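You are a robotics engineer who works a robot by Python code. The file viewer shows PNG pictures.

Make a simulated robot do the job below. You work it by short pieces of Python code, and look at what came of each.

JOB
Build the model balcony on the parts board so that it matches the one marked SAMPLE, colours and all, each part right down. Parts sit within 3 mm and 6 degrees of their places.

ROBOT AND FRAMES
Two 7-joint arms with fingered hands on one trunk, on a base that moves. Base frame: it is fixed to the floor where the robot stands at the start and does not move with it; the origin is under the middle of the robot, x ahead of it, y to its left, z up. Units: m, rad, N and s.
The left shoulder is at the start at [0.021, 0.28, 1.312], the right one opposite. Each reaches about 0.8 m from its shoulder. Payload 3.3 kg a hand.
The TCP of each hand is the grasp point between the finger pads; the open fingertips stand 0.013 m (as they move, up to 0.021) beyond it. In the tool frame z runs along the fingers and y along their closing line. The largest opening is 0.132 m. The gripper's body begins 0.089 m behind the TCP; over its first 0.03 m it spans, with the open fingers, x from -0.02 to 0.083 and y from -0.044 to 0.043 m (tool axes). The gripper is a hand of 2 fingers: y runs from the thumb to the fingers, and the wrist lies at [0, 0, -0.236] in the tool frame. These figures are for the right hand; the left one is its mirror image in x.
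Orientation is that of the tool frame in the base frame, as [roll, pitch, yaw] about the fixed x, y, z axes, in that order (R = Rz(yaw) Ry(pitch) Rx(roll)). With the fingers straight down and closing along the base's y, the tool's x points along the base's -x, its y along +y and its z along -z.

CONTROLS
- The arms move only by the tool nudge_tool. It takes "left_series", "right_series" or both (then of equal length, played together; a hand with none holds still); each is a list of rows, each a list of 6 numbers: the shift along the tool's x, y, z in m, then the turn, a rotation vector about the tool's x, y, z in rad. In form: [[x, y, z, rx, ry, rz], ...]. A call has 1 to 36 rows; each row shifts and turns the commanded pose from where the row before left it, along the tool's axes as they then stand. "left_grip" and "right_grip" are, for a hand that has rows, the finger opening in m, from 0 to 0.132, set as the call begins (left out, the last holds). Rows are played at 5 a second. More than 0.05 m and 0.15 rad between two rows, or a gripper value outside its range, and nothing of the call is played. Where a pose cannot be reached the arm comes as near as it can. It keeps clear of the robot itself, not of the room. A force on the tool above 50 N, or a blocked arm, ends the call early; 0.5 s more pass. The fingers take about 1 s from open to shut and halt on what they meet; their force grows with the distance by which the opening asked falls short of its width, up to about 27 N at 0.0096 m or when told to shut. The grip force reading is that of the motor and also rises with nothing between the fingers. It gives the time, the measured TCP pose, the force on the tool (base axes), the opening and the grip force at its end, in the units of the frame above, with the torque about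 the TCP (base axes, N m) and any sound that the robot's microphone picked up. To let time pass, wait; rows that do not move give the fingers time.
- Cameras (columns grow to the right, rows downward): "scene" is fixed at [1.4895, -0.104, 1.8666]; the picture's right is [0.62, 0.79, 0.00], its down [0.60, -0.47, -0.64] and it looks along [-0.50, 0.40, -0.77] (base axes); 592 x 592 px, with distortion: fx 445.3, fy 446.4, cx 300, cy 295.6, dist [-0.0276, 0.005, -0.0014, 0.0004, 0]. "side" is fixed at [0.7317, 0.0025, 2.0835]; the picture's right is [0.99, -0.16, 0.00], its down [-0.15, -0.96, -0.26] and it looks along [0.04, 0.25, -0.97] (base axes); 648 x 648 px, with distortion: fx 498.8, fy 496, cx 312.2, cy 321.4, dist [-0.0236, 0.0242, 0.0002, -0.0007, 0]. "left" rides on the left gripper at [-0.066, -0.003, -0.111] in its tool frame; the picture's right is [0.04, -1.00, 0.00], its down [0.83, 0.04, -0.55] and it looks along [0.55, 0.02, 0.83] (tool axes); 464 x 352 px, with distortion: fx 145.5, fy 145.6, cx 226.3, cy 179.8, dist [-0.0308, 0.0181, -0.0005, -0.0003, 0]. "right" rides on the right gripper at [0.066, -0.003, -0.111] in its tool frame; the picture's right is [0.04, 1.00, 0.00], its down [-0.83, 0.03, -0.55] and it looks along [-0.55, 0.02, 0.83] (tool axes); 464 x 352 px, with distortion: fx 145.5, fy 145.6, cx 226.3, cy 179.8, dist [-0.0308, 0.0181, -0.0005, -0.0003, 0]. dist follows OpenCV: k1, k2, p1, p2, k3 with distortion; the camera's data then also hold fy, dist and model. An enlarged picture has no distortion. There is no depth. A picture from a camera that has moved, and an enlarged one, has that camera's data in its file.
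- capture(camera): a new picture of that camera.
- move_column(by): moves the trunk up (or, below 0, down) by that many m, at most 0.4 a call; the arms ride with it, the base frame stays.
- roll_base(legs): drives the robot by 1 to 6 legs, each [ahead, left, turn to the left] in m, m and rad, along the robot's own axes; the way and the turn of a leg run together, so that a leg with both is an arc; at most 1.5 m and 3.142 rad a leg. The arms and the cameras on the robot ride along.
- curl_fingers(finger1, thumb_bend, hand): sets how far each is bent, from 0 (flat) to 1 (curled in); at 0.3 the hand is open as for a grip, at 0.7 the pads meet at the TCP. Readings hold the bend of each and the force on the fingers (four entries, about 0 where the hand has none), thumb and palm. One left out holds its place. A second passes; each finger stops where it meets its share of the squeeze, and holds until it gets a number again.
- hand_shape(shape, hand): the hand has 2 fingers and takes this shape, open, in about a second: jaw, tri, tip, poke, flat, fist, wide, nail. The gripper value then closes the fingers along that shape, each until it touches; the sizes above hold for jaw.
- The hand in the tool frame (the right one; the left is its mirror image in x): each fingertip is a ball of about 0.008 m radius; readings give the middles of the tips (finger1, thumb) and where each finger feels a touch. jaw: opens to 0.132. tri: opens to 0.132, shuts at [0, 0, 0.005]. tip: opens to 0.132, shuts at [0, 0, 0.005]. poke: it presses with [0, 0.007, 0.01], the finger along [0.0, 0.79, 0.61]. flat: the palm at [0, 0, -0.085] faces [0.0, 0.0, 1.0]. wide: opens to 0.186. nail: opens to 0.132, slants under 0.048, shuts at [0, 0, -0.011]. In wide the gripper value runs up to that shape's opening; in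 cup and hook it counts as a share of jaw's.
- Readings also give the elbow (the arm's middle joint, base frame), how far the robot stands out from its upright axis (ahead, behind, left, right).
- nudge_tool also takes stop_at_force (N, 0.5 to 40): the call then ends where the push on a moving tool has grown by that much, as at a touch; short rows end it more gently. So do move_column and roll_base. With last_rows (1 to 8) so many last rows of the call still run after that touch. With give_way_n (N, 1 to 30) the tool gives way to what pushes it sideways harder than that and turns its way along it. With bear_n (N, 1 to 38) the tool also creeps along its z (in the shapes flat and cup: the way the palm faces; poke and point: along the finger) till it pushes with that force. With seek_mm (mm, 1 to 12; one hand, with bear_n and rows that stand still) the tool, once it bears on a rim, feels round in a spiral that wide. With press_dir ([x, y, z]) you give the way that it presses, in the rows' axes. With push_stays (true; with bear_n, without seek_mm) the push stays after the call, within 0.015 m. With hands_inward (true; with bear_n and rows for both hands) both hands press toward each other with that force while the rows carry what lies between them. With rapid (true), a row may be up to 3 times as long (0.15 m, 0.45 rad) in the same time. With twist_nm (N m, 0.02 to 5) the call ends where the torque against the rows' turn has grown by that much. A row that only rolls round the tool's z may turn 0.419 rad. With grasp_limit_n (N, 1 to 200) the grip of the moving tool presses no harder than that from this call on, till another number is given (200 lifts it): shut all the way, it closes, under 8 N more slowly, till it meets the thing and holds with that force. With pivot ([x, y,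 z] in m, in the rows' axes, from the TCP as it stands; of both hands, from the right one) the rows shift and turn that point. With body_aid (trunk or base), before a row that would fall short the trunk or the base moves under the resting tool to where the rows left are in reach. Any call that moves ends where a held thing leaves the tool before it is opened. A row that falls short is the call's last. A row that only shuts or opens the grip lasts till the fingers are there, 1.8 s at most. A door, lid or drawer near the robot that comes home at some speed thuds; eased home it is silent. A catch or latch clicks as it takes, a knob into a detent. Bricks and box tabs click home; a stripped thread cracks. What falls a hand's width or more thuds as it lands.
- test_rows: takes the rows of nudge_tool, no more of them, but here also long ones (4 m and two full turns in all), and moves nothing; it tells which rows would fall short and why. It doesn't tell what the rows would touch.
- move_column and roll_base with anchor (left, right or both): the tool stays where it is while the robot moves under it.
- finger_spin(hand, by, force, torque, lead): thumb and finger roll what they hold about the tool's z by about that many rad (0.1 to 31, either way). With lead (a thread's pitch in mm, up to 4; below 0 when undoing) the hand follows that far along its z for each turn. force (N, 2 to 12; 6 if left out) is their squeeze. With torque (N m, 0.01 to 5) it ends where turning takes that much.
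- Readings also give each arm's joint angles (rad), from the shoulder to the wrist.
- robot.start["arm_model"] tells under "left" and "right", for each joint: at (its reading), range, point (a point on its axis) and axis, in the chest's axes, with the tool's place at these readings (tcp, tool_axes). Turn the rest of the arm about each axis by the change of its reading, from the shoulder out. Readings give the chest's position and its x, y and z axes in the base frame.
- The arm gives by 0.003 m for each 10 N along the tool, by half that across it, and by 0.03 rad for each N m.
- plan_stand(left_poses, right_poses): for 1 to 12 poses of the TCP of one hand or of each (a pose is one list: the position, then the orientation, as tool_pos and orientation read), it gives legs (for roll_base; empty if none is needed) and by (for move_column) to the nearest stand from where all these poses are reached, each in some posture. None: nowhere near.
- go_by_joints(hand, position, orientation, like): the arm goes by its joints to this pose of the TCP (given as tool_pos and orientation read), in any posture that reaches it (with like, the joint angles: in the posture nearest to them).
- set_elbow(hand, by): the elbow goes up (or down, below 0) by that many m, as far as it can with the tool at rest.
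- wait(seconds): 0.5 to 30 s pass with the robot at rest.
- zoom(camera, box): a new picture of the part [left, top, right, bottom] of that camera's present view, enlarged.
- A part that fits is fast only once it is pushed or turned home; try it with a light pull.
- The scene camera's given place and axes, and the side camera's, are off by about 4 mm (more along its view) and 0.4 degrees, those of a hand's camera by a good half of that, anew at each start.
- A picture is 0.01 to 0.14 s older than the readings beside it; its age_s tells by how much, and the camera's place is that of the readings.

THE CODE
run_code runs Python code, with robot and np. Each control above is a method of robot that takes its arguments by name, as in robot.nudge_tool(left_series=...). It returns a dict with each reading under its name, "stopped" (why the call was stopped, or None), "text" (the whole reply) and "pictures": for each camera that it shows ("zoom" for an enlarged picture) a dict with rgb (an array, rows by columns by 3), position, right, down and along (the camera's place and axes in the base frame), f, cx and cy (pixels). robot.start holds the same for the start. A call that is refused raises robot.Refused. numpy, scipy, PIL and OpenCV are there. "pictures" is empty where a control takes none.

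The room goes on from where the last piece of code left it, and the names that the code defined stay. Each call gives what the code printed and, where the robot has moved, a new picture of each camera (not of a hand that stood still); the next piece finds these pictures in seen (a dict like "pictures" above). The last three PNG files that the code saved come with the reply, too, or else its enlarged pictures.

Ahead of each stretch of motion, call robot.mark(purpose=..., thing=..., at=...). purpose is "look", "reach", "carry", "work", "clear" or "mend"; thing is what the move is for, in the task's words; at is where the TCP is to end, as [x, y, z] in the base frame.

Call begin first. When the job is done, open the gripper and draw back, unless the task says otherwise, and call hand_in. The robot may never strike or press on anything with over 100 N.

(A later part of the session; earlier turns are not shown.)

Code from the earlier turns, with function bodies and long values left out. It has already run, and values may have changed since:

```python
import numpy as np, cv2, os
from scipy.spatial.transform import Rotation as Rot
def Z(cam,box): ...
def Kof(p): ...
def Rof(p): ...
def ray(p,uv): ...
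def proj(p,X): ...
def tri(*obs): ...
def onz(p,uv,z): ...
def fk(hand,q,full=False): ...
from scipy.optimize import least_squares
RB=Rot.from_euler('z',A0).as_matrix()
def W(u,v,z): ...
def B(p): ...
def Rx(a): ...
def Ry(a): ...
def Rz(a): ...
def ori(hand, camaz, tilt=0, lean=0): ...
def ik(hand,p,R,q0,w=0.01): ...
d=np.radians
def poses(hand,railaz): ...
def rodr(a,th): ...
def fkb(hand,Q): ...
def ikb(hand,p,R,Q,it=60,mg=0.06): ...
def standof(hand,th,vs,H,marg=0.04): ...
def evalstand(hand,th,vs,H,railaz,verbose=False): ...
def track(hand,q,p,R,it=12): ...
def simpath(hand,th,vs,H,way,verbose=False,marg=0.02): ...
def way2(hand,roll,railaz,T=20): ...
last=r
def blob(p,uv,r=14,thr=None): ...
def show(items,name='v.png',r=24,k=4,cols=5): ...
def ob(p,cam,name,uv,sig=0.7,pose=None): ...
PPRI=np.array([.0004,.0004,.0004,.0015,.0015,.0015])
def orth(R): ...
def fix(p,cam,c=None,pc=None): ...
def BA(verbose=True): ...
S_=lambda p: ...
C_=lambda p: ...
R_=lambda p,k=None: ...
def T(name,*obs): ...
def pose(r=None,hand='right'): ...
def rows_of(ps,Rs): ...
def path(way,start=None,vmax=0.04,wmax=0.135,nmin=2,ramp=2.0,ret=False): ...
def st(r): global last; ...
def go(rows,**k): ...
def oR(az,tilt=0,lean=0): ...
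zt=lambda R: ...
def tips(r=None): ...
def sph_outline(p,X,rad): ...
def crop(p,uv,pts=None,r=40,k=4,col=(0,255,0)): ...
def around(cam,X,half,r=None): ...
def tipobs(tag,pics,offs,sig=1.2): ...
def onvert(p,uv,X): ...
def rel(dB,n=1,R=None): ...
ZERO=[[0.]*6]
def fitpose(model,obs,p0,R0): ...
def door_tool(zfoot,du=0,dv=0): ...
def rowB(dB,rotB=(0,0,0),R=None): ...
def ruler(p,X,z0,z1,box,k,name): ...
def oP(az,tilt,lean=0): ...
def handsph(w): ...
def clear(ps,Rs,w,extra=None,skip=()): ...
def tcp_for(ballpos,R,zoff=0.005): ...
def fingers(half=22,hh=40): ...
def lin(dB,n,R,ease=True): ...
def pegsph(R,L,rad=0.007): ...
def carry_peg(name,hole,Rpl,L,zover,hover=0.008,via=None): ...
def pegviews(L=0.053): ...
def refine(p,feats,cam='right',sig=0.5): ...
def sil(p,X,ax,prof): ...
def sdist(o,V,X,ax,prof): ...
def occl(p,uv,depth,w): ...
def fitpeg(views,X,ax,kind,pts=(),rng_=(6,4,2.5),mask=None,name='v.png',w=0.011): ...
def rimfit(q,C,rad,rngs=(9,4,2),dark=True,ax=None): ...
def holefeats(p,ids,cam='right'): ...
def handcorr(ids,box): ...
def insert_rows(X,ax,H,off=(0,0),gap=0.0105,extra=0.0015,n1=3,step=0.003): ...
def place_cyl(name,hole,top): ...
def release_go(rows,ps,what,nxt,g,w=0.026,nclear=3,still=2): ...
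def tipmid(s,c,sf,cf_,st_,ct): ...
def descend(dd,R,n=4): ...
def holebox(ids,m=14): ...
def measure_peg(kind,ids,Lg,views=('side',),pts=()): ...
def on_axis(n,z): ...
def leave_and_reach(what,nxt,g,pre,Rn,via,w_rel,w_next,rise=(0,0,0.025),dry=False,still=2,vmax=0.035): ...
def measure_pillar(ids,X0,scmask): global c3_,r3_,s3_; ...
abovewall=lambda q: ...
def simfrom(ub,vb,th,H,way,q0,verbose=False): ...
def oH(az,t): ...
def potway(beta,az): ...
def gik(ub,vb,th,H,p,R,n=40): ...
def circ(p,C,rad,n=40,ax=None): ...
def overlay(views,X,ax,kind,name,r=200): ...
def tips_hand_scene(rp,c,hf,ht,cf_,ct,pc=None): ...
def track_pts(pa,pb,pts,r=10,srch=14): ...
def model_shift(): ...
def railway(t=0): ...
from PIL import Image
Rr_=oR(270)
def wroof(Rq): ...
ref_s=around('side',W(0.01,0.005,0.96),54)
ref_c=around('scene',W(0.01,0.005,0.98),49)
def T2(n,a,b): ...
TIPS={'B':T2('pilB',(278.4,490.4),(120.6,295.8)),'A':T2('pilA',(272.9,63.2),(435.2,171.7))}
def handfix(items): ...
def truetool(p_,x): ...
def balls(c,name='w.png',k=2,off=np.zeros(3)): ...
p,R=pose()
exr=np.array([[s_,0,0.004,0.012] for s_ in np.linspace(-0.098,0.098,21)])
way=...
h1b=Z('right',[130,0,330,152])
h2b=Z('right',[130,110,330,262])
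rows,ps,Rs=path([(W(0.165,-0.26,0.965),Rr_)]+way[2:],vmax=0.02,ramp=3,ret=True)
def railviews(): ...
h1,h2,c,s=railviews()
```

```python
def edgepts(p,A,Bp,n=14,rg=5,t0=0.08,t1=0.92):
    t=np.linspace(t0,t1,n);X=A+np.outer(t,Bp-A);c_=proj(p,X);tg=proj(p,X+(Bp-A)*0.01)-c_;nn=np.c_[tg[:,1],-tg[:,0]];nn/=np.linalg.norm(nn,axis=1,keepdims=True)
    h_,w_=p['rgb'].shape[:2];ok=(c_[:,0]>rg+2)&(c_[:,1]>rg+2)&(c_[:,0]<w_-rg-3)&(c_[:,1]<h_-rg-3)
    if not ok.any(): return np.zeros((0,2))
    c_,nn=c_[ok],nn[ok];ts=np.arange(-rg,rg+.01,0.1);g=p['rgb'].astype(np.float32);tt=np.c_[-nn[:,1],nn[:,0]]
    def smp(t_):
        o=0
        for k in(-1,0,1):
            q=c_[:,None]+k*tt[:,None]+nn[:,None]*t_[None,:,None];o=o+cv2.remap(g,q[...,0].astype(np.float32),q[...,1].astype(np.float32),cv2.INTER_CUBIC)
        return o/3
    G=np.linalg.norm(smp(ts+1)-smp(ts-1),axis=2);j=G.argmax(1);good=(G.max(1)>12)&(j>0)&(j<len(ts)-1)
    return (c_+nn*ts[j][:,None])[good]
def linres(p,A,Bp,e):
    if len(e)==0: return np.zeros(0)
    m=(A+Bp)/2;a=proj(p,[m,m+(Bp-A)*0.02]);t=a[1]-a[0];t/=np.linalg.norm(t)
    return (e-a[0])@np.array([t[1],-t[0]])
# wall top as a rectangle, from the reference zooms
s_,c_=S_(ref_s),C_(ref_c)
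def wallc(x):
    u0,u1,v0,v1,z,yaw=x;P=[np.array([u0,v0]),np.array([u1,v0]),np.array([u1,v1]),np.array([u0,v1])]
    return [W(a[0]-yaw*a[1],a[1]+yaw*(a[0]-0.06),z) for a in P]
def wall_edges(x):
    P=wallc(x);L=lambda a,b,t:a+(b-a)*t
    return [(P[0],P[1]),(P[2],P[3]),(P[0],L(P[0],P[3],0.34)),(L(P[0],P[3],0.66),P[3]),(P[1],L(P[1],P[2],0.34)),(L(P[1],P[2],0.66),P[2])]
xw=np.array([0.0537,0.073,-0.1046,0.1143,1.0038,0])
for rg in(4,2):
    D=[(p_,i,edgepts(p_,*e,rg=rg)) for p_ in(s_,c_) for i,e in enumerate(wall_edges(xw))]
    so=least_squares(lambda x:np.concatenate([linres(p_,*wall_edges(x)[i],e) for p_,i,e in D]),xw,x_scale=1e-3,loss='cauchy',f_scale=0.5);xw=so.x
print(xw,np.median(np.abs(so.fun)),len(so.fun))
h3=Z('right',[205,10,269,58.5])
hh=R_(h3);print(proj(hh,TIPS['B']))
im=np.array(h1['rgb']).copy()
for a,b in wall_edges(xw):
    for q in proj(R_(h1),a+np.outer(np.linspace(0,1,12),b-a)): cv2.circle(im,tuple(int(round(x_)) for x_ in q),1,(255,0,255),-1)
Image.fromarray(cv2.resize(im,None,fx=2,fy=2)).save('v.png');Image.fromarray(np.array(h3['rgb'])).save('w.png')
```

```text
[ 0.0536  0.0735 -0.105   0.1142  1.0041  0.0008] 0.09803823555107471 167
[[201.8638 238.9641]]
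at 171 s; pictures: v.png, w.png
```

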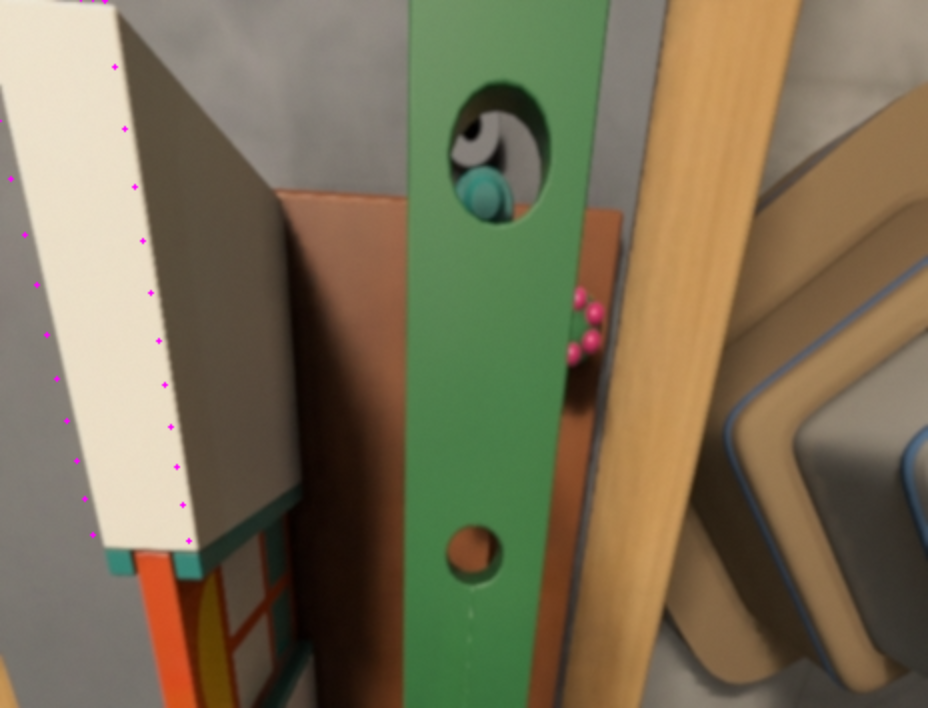

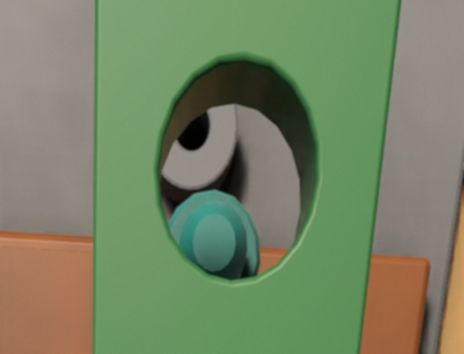

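```python
def meas(p,X,Tn,rg,thr=10):
    c_=proj(p,X);tg=proj(p,X+Tn*0.0003)-c_;nn=np.c_[tg[:,1],-tg[:,0]];nn/=np.linalg.norm(nn,axis=1,keepdims=True)+1e-12
    h_,w_=p['rgb'].shape[:2];ok=(c_[:,0]>rg+2)&(c_[:,1]>rg+2)&(c_[:,0]<w_-rg-3)&(c_[:,1]<h_-rg-3)&(((X-p['position'])@np.array(p['along']))>0.01)
    ts=np.arange(-rg,rg+.01,0.1);g=p['rgb'].astype(np.float32);cc=np.clip(c_,0,[w_-1,h_-1])
    def smp(t_):
        q=cc[:,None]+nn[:,None]*t_[None,:,None];return cv2.remap(g,q[...,0].astype(np.float32),q[...,1].astype(np.float32),cv2.INTER_CUBIC)
    G=np.linalg.norm(smp(ts+1)-smp(ts-1),axis=2);j=G.argmax(1);ok&=(G.max(1)>thr)&(j>0)&(j<len(ts)-1)
    return ok,c_+nn*ts[j][:,None],nn
def seg(a,b,n,t0=0.06,t1=0.94):
    a=np.array(a,float);b=np.array(b,float);return np.c_[a+np.outer(np.linspace(t0,t1,n),b-a),np.tile((b-a)/np.linalg.norm(b-a),(n,1))]
def ring(C,rad,n=20):
    th=np.linspace(0,2*np.pi,n,endpoint=False);return np.c_[np.array(C)+rad*np.c_[np.cos(th),np.sin(th),0*th],-np.sin(th),np.cos(th),0*th]
SH=[-0.0899,-0.0449,0,0.0449,0.0898];RR=[0.0061,0.0044,0.0044,0.0044,0.0061];hw_,hl_=0.01085,0.1035
RAILM={**{'h%d'%i:ring([0,SH[i],0],RR[i]) for i in range(5)},'f1':seg([-hw_,-hl_,0],[-hw_,-0.02,0],12),'f2':seg([-hw_,0.04,0],[-hw_,hl_,0],10),'b1':seg([hw_,-hl_,0],[hw_,-0.02,0],12),'b2':seg([hw_,0.04,0],[hw_,hl_,0],10),
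 'e1':seg([-hw_,-hl_,0],[hw_,-hl_,0],6,.15,.85),'e2':seg([-hw_,hl_,0],[hw_,hl_,0],6,.15,.85)}
WALLM=np.vstack([seg(a,b,10) for a,b in wall_edges(xw)])
def railfit(views,pts=(),x0=None,rgs=(7,4,2),draw=True,prior=1.0):
    # views: (pic,cam,[parts],usewall)
    p,R=pose();c0=p+RB@np.array([-0.0007,0,0.0008]);x=np.zeros(12) if x0 is None else x0.copy()
    cam=lambda pic,k,x:fix(pic,k,pc=x[6:]) if k=='right' else fix(pic,k)
    def model(parts,wall,x):
        M=np.vstack([RAILM[k] for k in parts]);Q=RB@Rot.from_rotvec(x[3:6]).as_matrix();X=c0+RB@x[:3]+M[:,:3]@Q.T;Tn=M[:,3:]@Q.T
        if wall is not None: X=np.r_[X,WALLM[wall,:3]];Tn=np.r_[Tn,WALLM[wall,3:]]
        return X,Tn
    for rg in rgs:
        D=[meas(cam(pic,k,x),*model(parts,wall,x),rg) for pic,k,parts,wall in views]
        def f(x):
            o=[((proj(cam(pic,k,x),model(parts,wall,x)[0])-e)*nn).sum(1)[ok]/0.6 for (pic,k,parts,wall),(ok,e,nn) in zip(views,D)]
            o+=[np.concatenate([(proj(cam(pic,k,x),X)[0]-np.array(uv))/1.0]*4) for pic,k,X,uv in pts]
            return np.concatenate(o+[x[6:]/(PPRI*[2,2,2,1.5,1.5,1.5]),[x[4]/0.03]])
        so=least_squares(f,x,x_scale=1e-3,loss='soft_l1' if rg>3 else 'cauchy');x=so.x
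    Q=RB@Rot.from_rotvec(x[3:6]).as_matrix();C0=c0+RB@x[:3]
    print('med res',np.median(np.abs(so.fun)).round(2),'rail mid',B(C0),'rot deg',np.degrees(x[3:6]).round(2),'cam corr',x[6:])
    H=[B(C0+Q@np.array([0,s_,-0.01])) for s_ in SH];print('hole bottoms',np.array(H))
    if draw:
        tl=[]
        for (pic,k,parts,wall),(ok,e,nn) in zip(views,D):
            im=cv2.resize(np.array(pic['rgb']),None,fx=2,fy=2,interpolation=cv2.INTER_CUBIC)
            for q,o_ in zip(proj(cam(pic,k,x),model(parts,wall,x)[0]),ok):
                if np.abs(q).max()<3000: cv2.circle(im,tuple(int(round(2*v_+0.5)) for v_ in q),1,(255,0,255) if o_ else (0,255,255),-1)
            tl.append(cv2.resize(im,(int(im.shape[1]*700/im.shape[0]),700)))
        Image.fromarray(np.hstack(tl[:2])).save('v.png');Image.fromarray(np.hstack(tl[2:])).save('w.png')
    return x,np.array(H)
wi=np.r_[0:10,20:30,40:50]
views=[(h1,'right',['h0','h1','f1','b1'],wi),(h2,'right',['h1','h2','h3','h4','f2','b2','e2'],np.r_[25:30,45:50]),(c,'scene',['h0','h1','h3','h4','f1','f2','e1','e2'],None),(s,'side',['h2'],None)]
x,H=railfit(views,[(h3,'right',TIPS['B'],(214,242))])
print('tips',B(TIPS['B']),B(TIPS['A']))
```

```text
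med res 0.36 rail mid [-0.0034  0.0069  1.0451] rot deg [-0.04 -0.71  0.18] cam corr [-0.0009  0.0001 -0.0013  0.0041  0.0012  0.0005]
hole bottoms [[-0.003  -0.083   1.0352]
 [-0.0032 -0.038   1.0351]
 [-0.0033  0.0069  1.0351]
 [-0.0034  0.0518  1.0351]
 [-0.0036  0.0967  1.035 ]]
tips [-0.0029 -0.0846  1.0118] [-0.0029  0.0951  1.0118]
at 171 s; pictures: v.png, w.png
```

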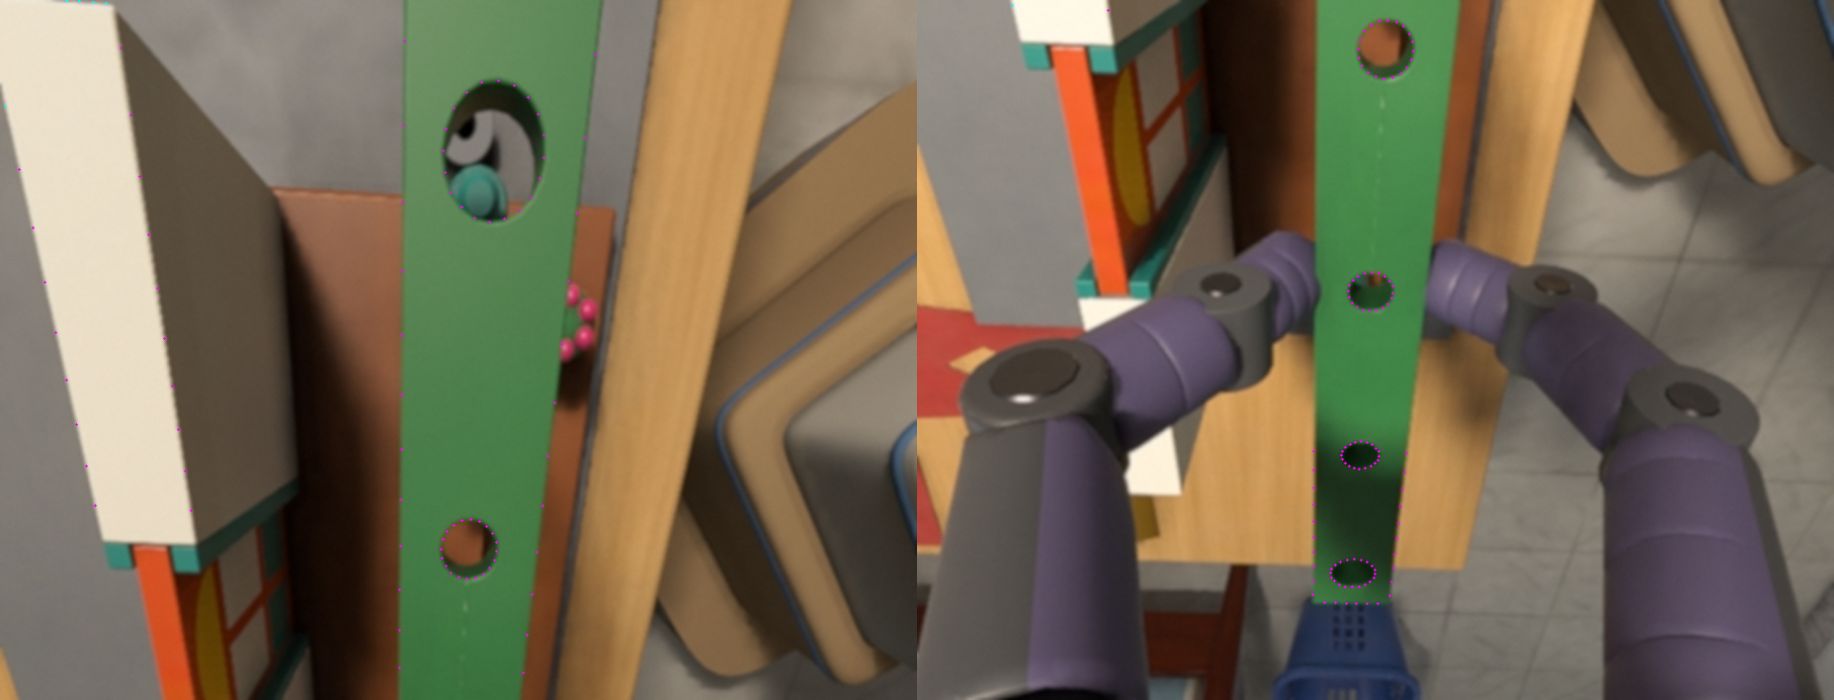

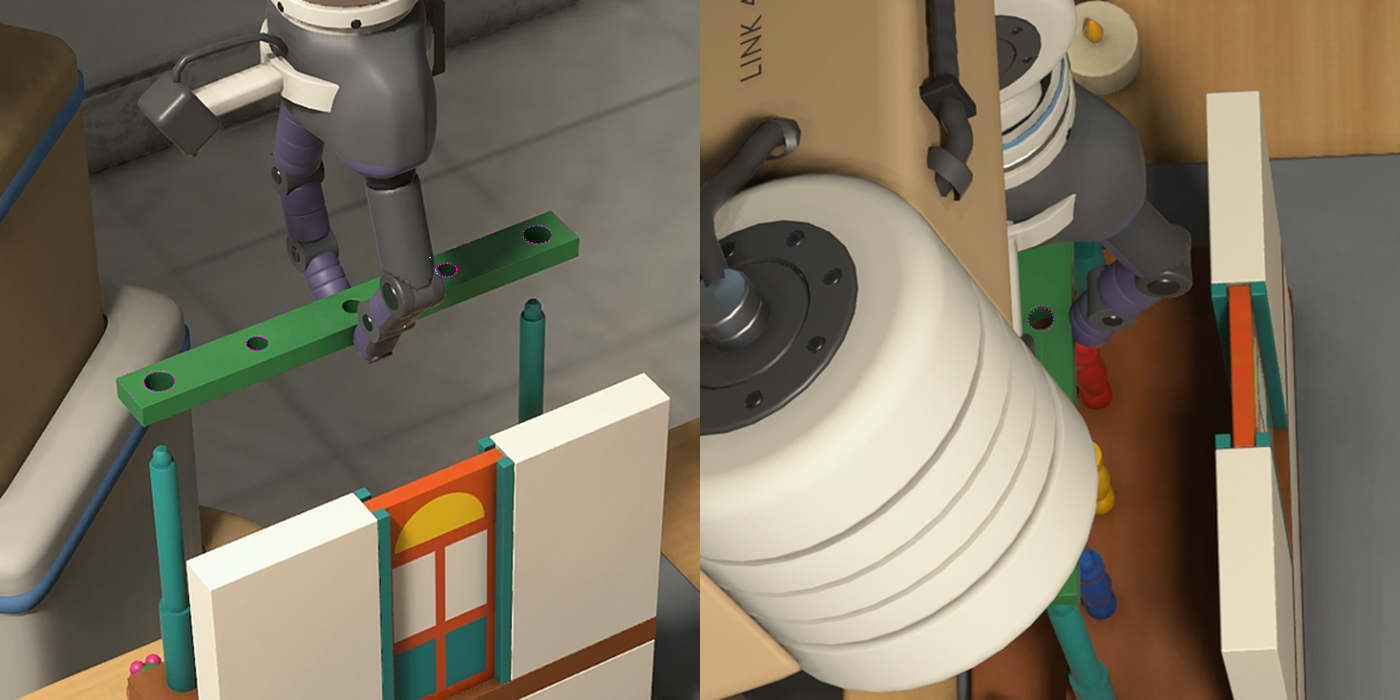

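```python
print('knuckle outer',B(onz(S_(s),(455,235),1.079)),B(onz(S_(s),(455,235),1.07)))
p,R=pose();rows=descend([0.0004,-0.0016,-0.0275],R,4);rows[0][5]+=0.0015;rows[1][5]+=0.0015
go(rows+ZERO,stop_at_force=3)
h1,h2,c,s=railviews();h3=Z('right',[205,10,269,58.5]);print(proj(R_(h3),TIPS['B']))
views=[(h1,'right',['h0','h1','f1','b1'],wi),(h2,'right',['h1','h2','h3','h4','f2','b2','e2'],np.r_[25:30,45:50]),(c,'scene',['h0','h1','h3','h4','f1','f2','e1','e2'],None),(s,'side',['h2'],None)]
x,H=railfit(views)
h4=Z('right',[205,215,247,247])
Image.fromarray(np.hstack([h3['rgb'],h4['rgb'][:h3['rgb'].shape[0]]]) if h4['rgb'].shape[0]>=h3['rgb'].shape[0] else np.array(h3['rgb'])).save('c.png')
```

```text
knuckle outer [0.0528 0.0129 1.079 ] [0.052  0.0173 1.07  ]
t 172.4 stop None B [-0.0032  0.0069  1.0154] F [0.6, -0.1, -0.3] Tq [-0.02, 0.0, 0.01] w 0.0176 gf 20.1 q [1.958, 0.632, -2.115, 1.868, -1.185, 0.202, 0.323]
["right joints allow a turn about the tool's z of: [2.618, -3.316]"]
[[223.5946 177.4055]]
med res 0.38 rail mid [-0.0019  0.0049  1.0176] rot deg [-0.11 -0.67 -0.29] cam corr [-0.0013 -0.0009 -0.0013  0.0025  0.0002 -0.0019]
hole bottoms [[-0.0022 -0.085   1.0077]
 [-0.002  -0.04    1.0076]
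 [-0.0018  0.0049  1.0076]
 [-0.0015  0.0498  1.0075]
 [-0.0013  0.0947  1.0074]]
at 172 s; pictures: scene, right, side, v.png, w.png, c.png
```

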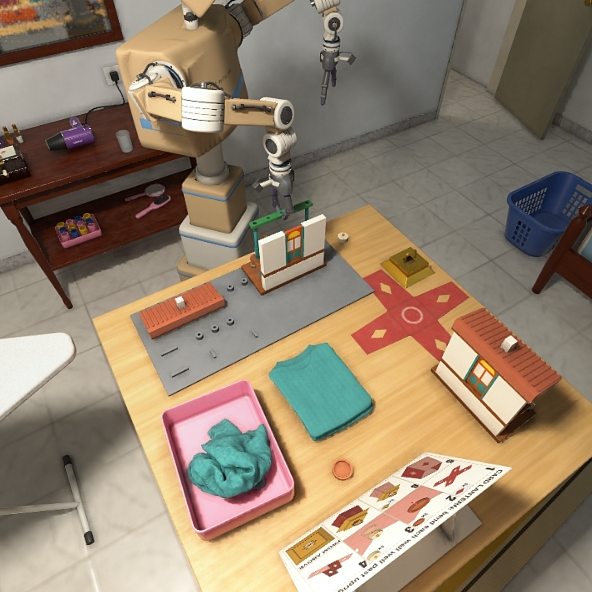

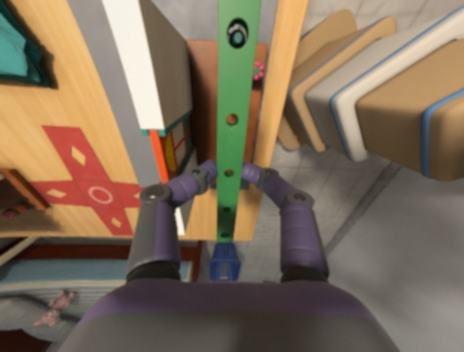

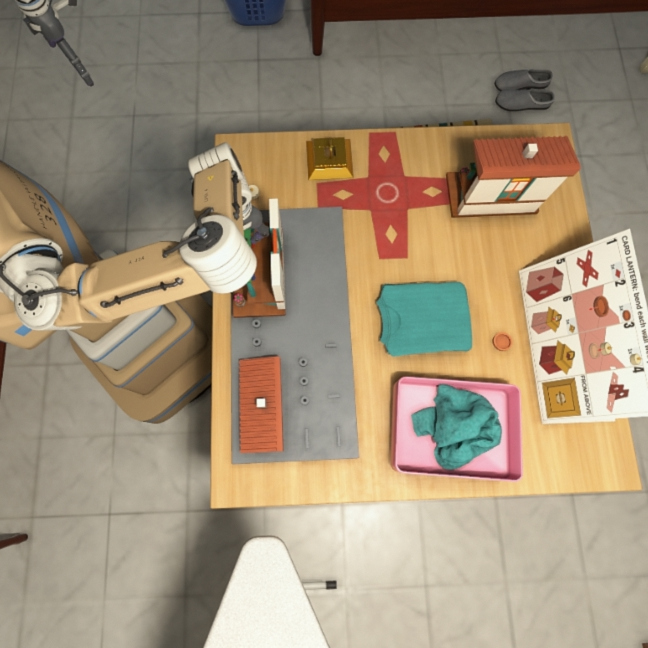

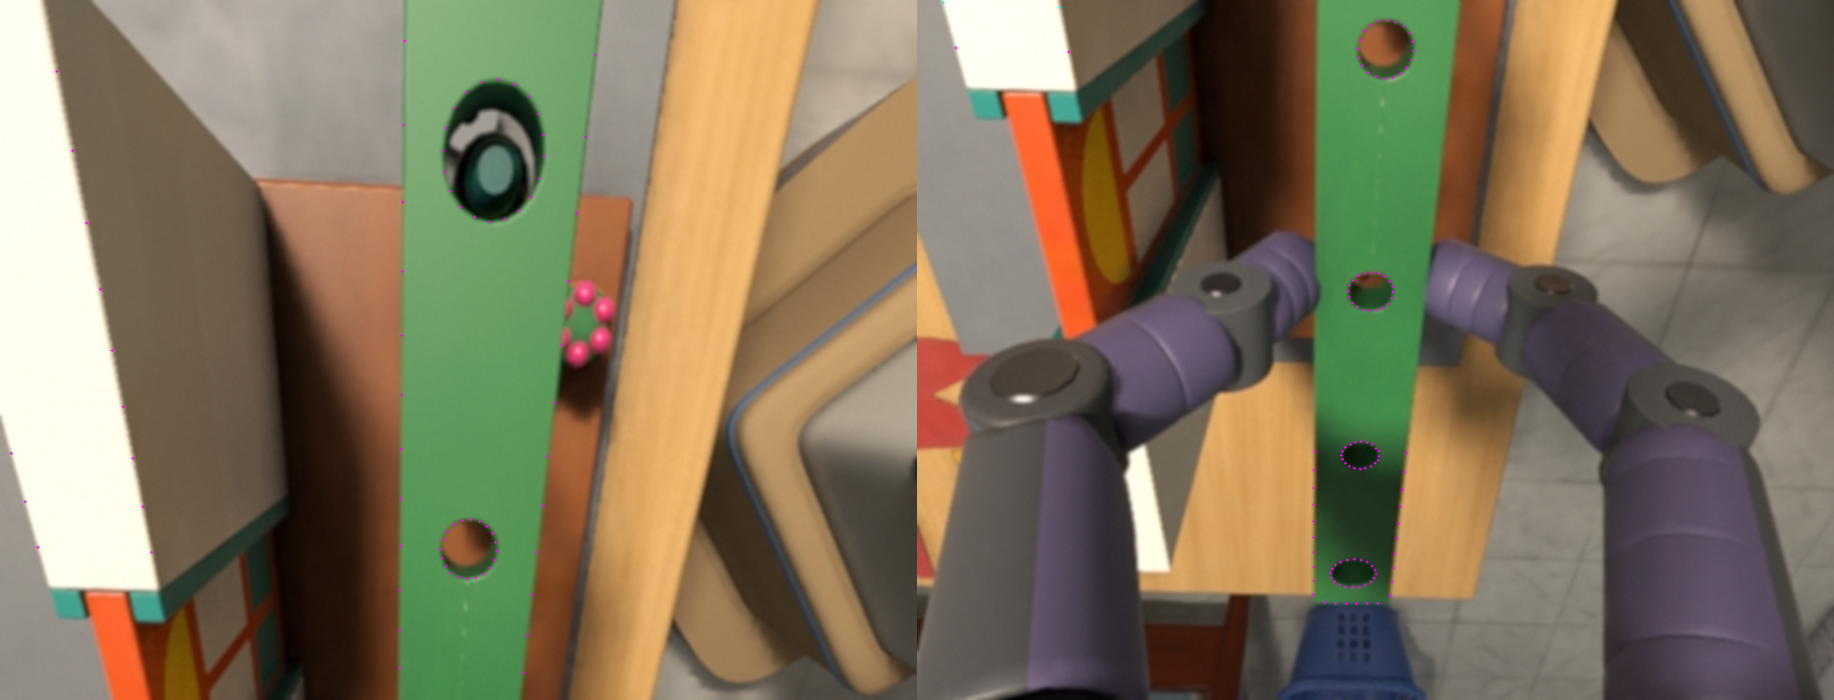

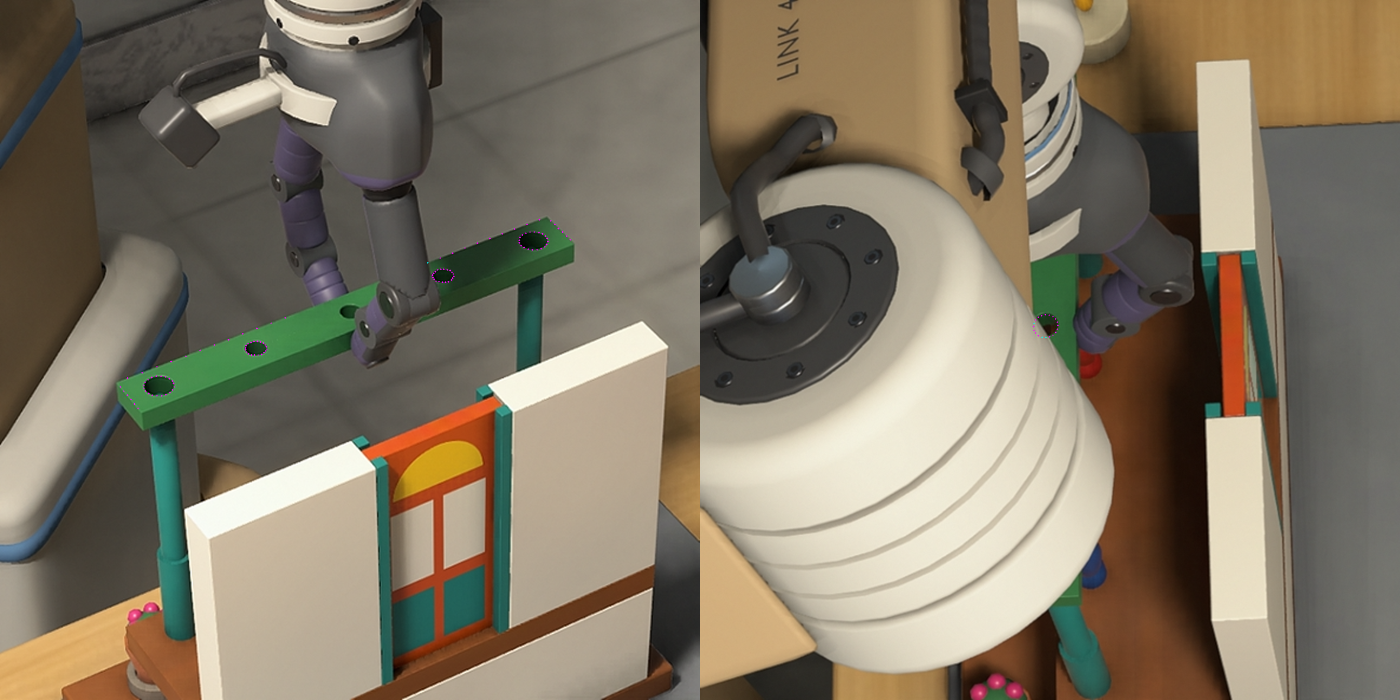

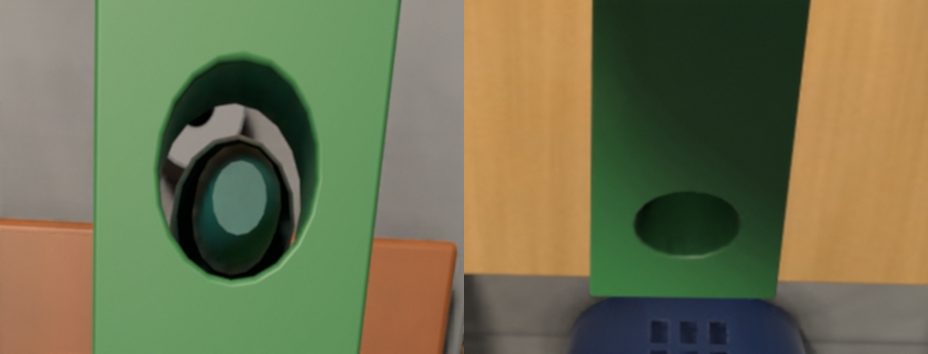

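```python
views=[(h1,'right',['h0','h1','f1','b1'],wi),(h2,'right',['h1','h2','h3','h4','f2','b2','e2'],np.r_[25:30,45:50]),(c,'scene',['h0','h1','h3','h4','f1','f2','e1','e2'],None)]
print(proj(fix(h3,'right',pc=x[6:]),TIPS['B']))
x,H=railfit(views,[(h3,'right',TIPS['B'],(240,197))],x0=x,rgs=(3,2),draw=False)
print(proj(fix(h3,'right',pc=x[6:]),TIPS['B']))
print('err ends',H[0][:2]-B(TIPS['B'])[:2],H[4][:2]-B(TIPS['A'])[:2])
```

```text
[[236.5633 199.5576]]
med res 0.39 rail mid [-0.0019  0.005   1.0175] rot deg [-0.18 -0.56 -0.17] cam corr [-0.0014 -0.0009 -0.0011  0.0026 -0.0008  0.0001]
hole bottoms [[-0.0021 -0.085   1.0078]
 [-0.002  -0.04    1.0076]
 [-0.0018  0.0049  1.0075]
 [-0.0017  0.0498  1.0073]
 [-0.0016  0.0947  1.0072]]
[[238.7537 197.3018]]
err ends [ 0.0008 -0.0004] [ 0.0013 -0.0004]
at 172 s; pictures: none, as the robot has not moved
```

```python
p,R=pose()
rows=lin([-0.0012,0.0004,-0.001],2,R);rows[0][5]-=0.0015;rows[1][5]-=0.0015
rows+=ZERO+lin([0,0,-0.009],3,R)
go(rows+ZERO,stop_at_force=3)
h1,h2,c,s=railviews();h3=Z('right',[205,10,269,58.5])
views=[(h1,'right',['h0','h1','f1','b1'],wi),(h2,'right',['h1','h2','h3','h4','f2','b2','e2'],np.r_[25:30,45:50]),(c,'scene',['h0','h1','h3','h4','f1','f2','e1','e2'],None),(s,'side',['h2'],None)]
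x,H=railfit(views)
```

```text
t 173.9 stop None B [-0.0043  0.0059  1.0046] F [-0.6, -0.3, 0.0] Tq [-0.01, 0.0, 0.02] w 0.0176 gf 19.9 q [1.941, 0.621, -2.145, 1.866, -1.148, 0.183, 0.325]
["right joints allow a turn about the tool's z of: [2.618, -3.316]"]
med res 0.34 rail mid [-0.0035  0.0044  1.0074] rot deg [-0.23 -0.51 -0.02] cam corr [-0.0009 -0.001  -0.0017  0.0049  0.0018 -0.0008]
hole bottoms [[-0.0034 -0.0855  0.9978]
 [-0.0034 -0.0405  0.9976]
 [-0.0034  0.0044  0.9974]
 [-0.0034  0.0493  0.9972]
 [-0.0033  0.0942  0.9971]]
at 174 s; pictures: scene, right, side, v.png, w.png
```

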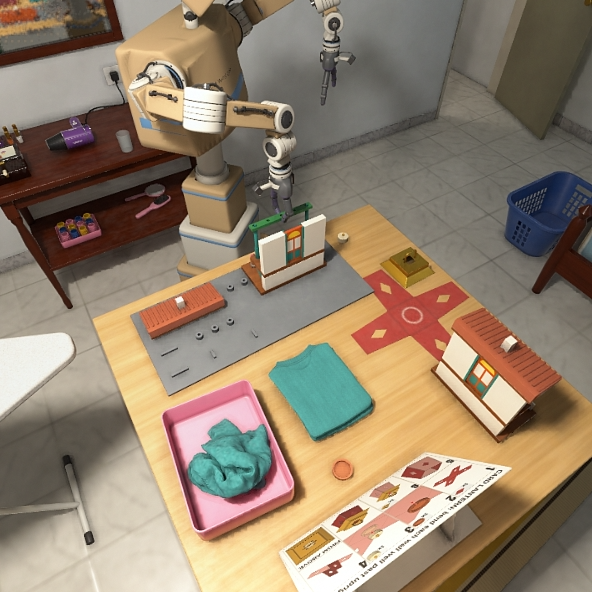

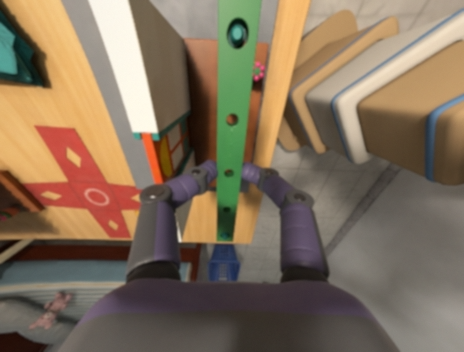

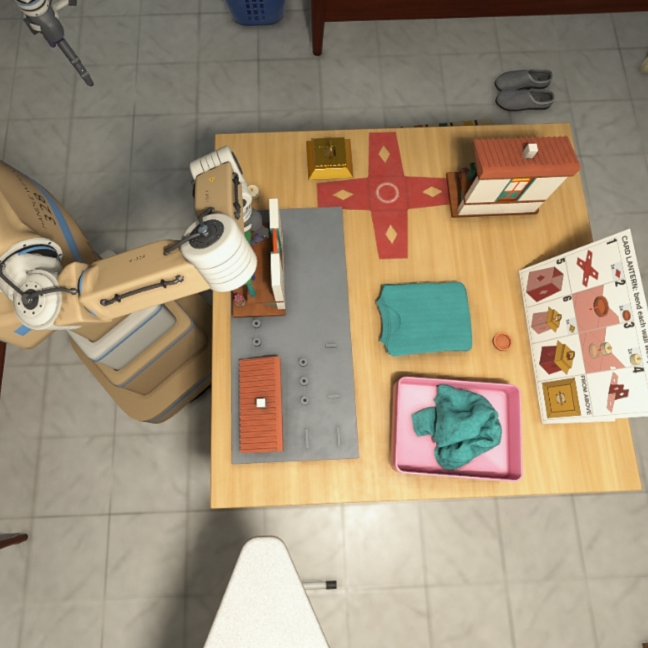

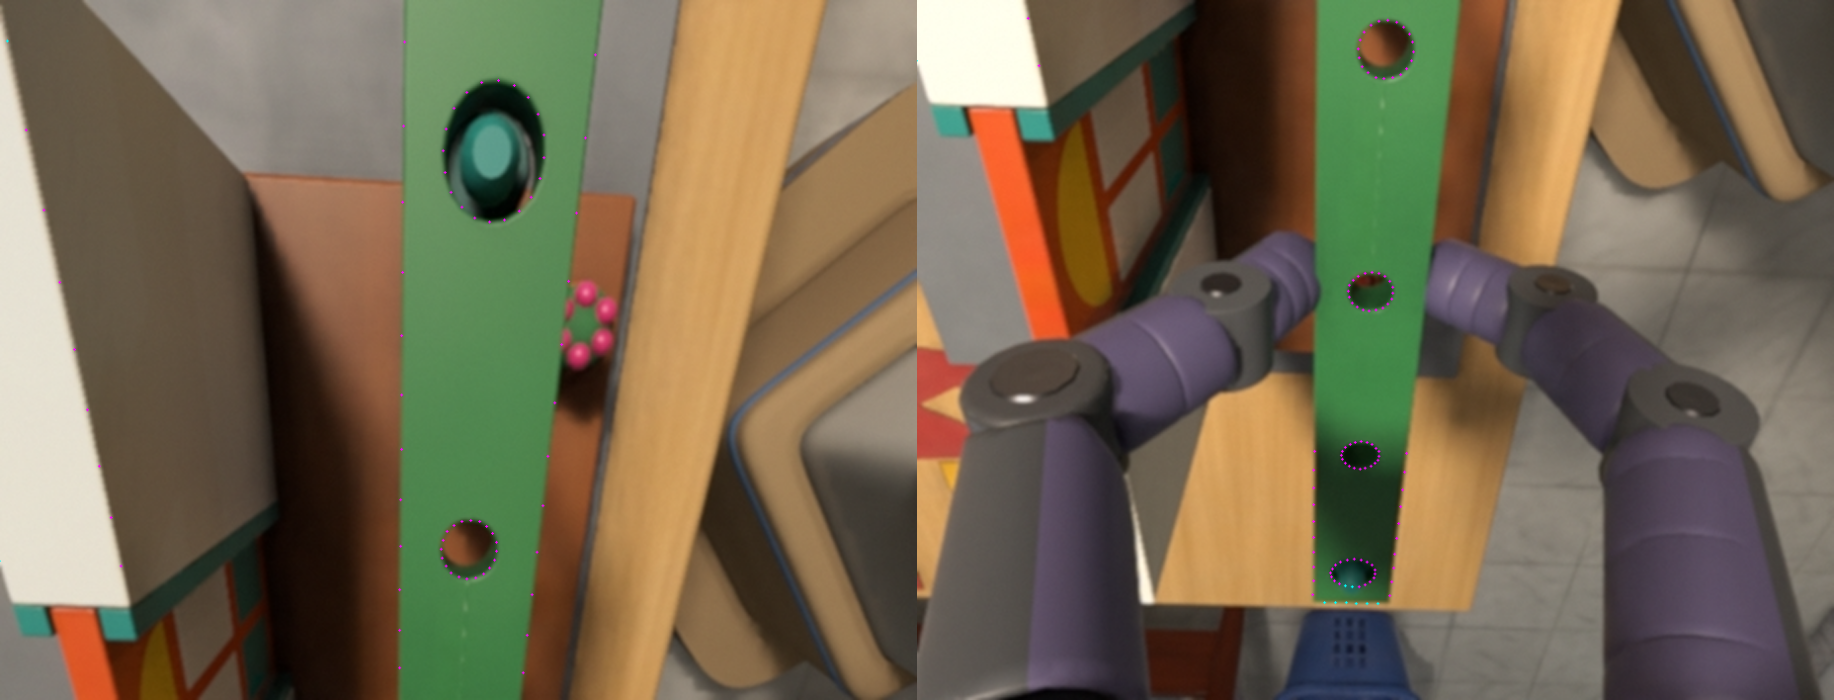

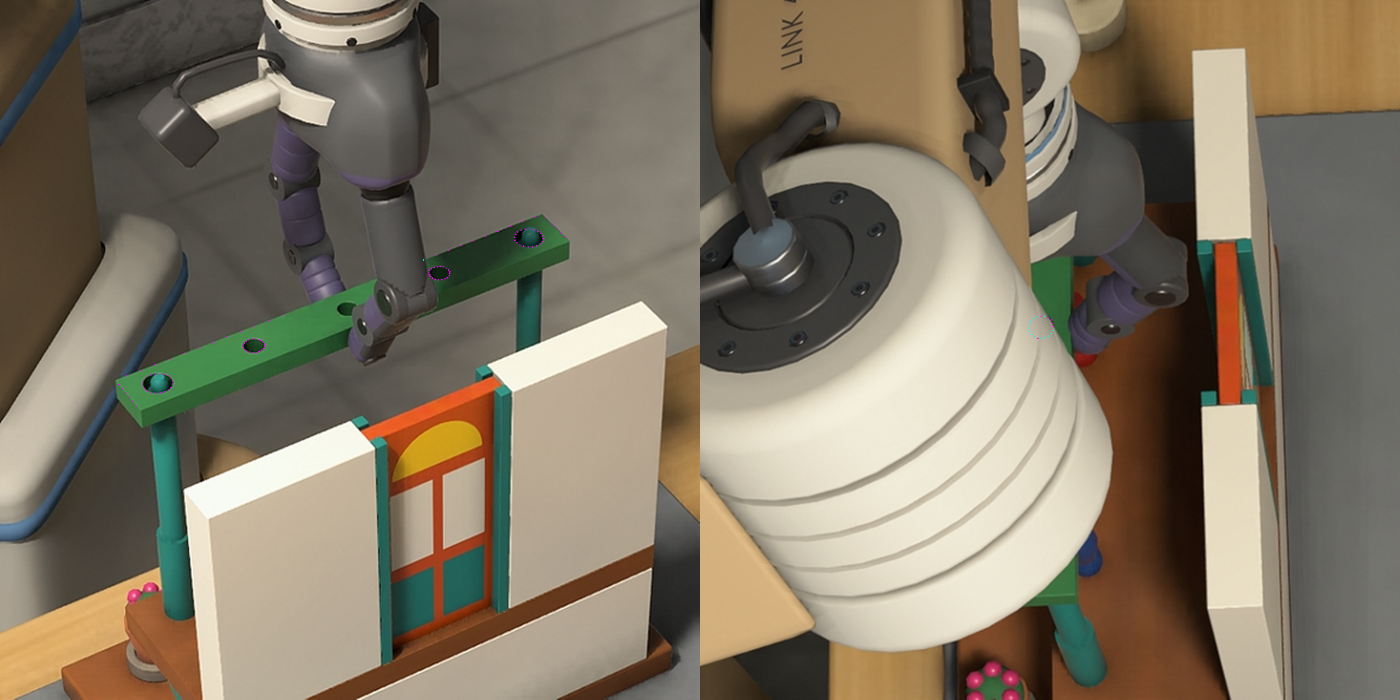

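```python
p,R=pose()
rows=lin([0.0,0.0007,-0.062],12,R)
go(rows+ZERO,stop_at_force=3)
h1,h2,c,s=railviews()
views=[(h1,'right',['h1','f1','b1'],None),(h2,'right',['h1','h2','h3','f2','b2'],None),(c,'scene',['h0','f1','e1'],None),(s,'side',['e1','b1'],None)]
x,H=railfit(views,x0=x)
```

```text
t 177.5 stop None B [-0.0038  0.0069  0.9438] F [0.4, -0.2, -1.0] Tq [-0.04, -0.02, -0.01] w 0.0176 gf 19.8 q [1.778, 0.592, -2.176, 1.782, -1.058, 0.066, 0.281]
["right joints allow a turn about the tool's z of: [2.793, -3.316]"]
med res 0.41 rail mid [-0.0024  0.0054  0.9471] rot deg [-0.72 -0.65  0.16] cam corr [-0.0032 -0.0004 -0.0025  0.0021 -0.0009  0.0019]
hole bottoms [[-0.0021 -0.0847  0.9383]
 [-0.0022 -0.0397  0.9377]
 [-0.0023  0.0052  0.9371]
 [-0.0024  0.0501  0.9366]
 [-0.0026  0.095   0.936 ]]
at 178 s; pictures: scene, right, side, v.png, w.png
```

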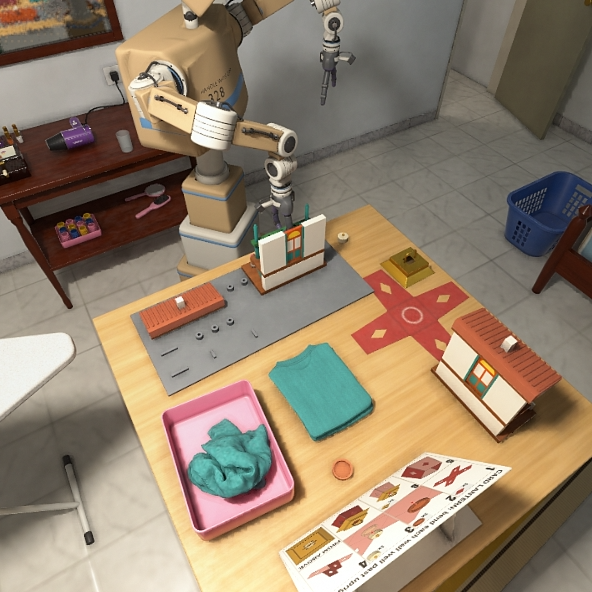

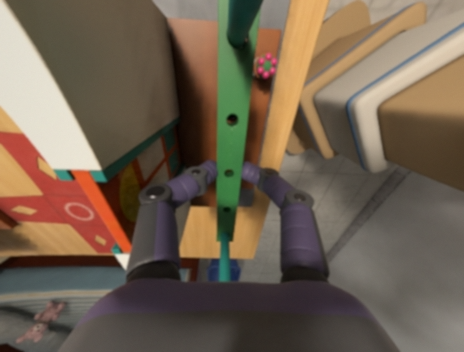

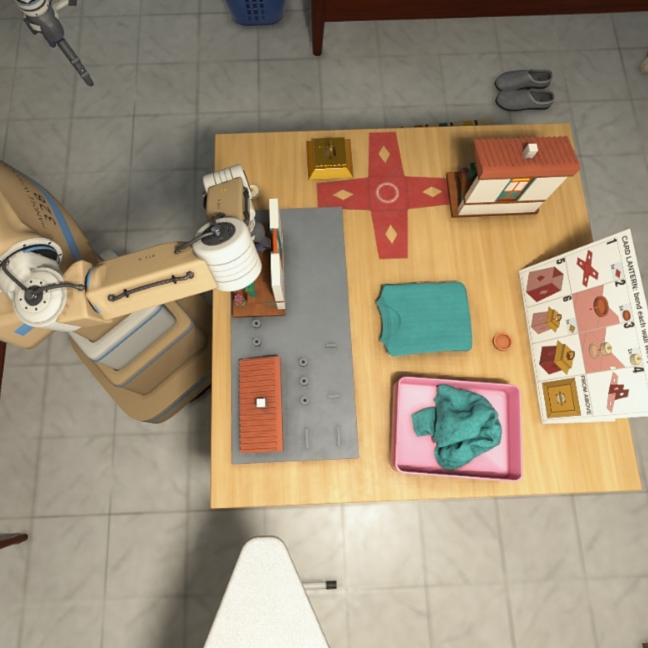

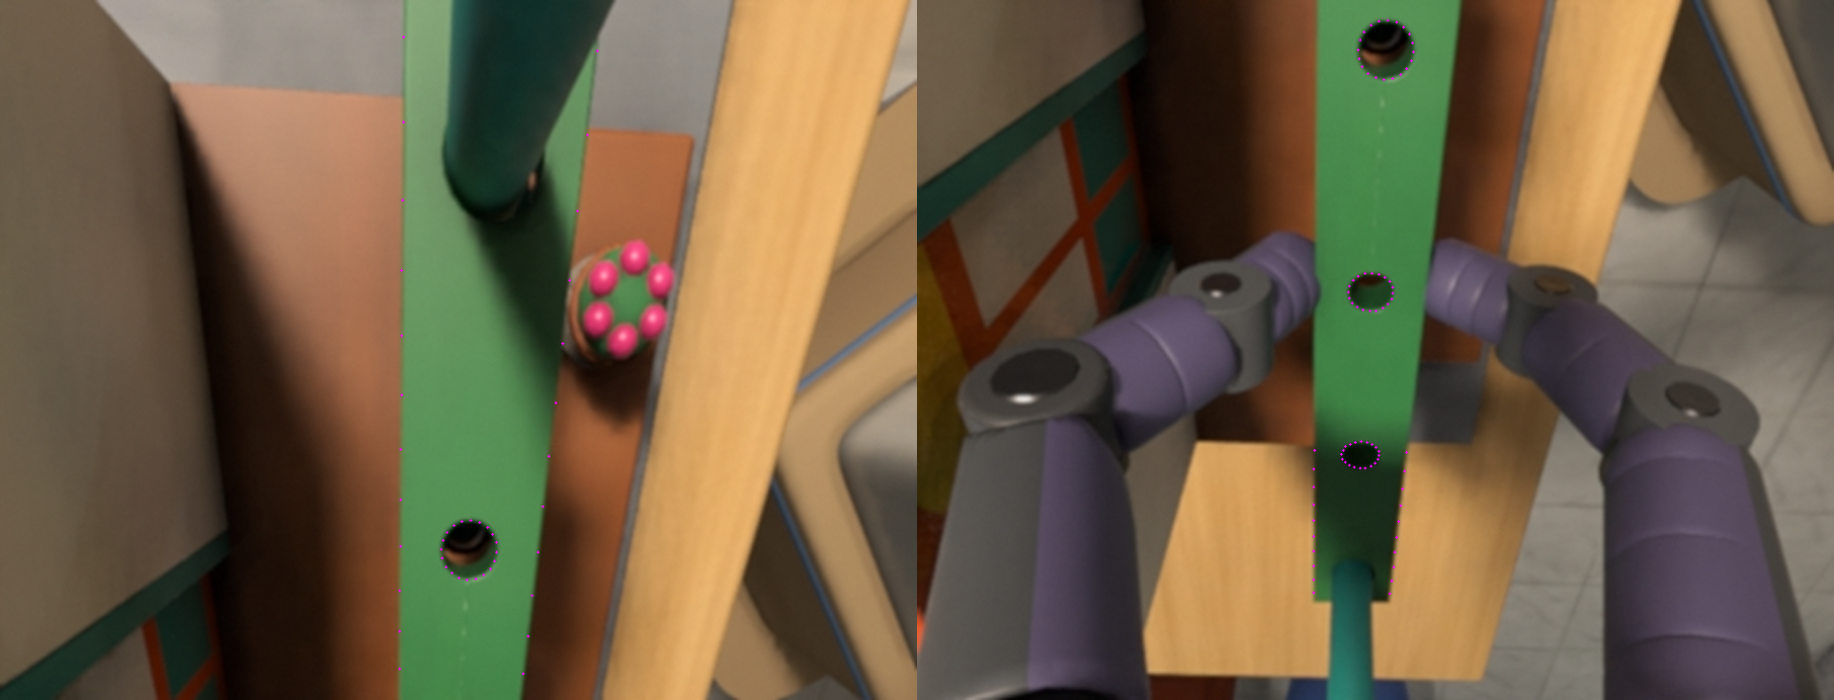

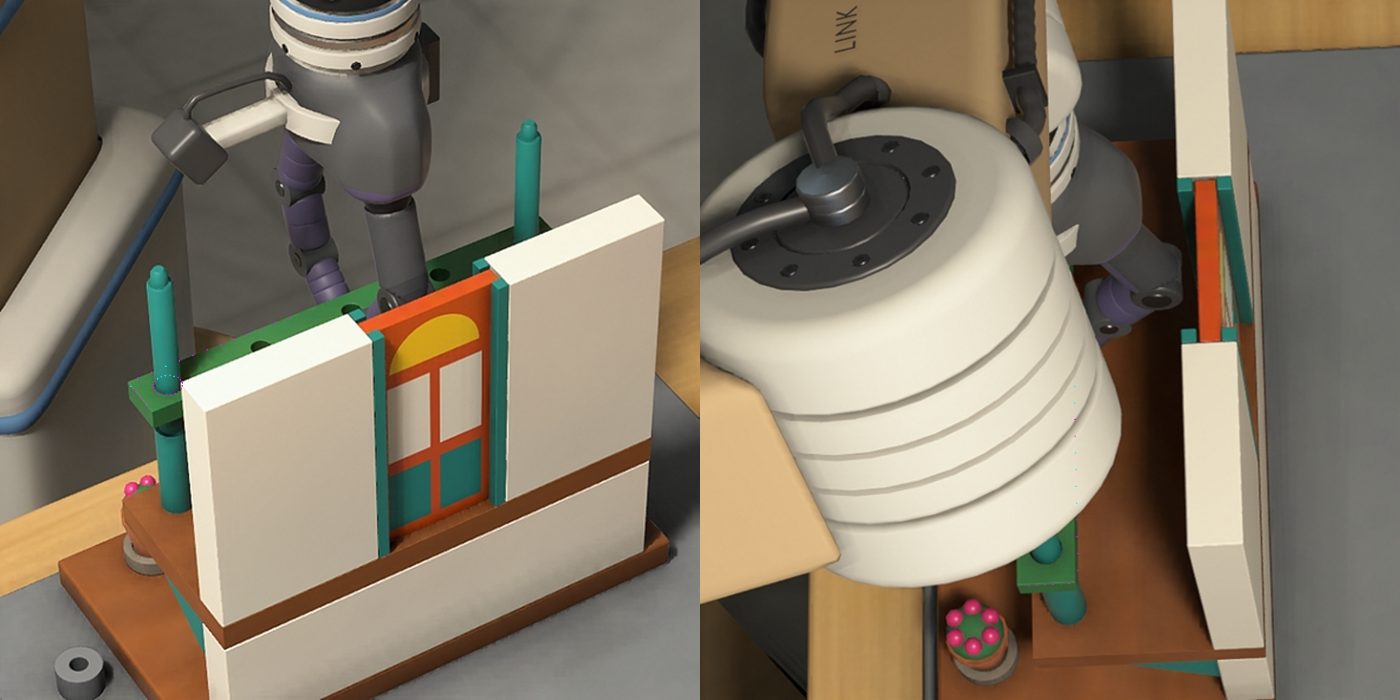

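```python
p,R=pose()
robot.mark(purpose='work',thing='rail',at=list(map(float,W(-0.0035,0.0065,0.931))))
rows=lin([0,0,-0.009],3,R,ease=False)+lin([0,0,-0.006],6,R,ease=False)
go(rows+ZERO,stop_at_force=4)
h1,h2,c,s=railviews()
c2=around('scene',W(-0.003,-0.085,0.925),20);s2=around('side',W(-0.003,-0.085,0.925),20)
Image.fromarray(np.vstack([h1['rgb'],h2['rgb']])).save('v.png');Image.fromarray(np.array(c['rgb'])).save('c.png');Image.fromarray(np.hstack([c2['rgb'],s2['rgb'][:592]])).save('s.png')
```

```text
t 179.9 stop stopped in row 9 (right hand): the force on the tool changed by as much as was asked; the commanded pose now lies on the row's line, as far along as the tool got B [-0.005   0.006   0.9306] F [-0.8, -0.7, 1.3] Tq [0.02, -0.02, -0.02] w 0.0176 gf 19.6 q [1.745, 0.586, -2.182, 1.759, -1.04, 0.047, 0.267]
["right joints allow a turn about the tool's z of: [2.793, -3.316]", "stopped in row 9 (right hand): the force on the tool changed by as much as was asked; the commanded pose now lies on the row's line, as far along as the tool got"]
at 180 s; pictures: scene, right, side, v.png, c.png, s.png
```

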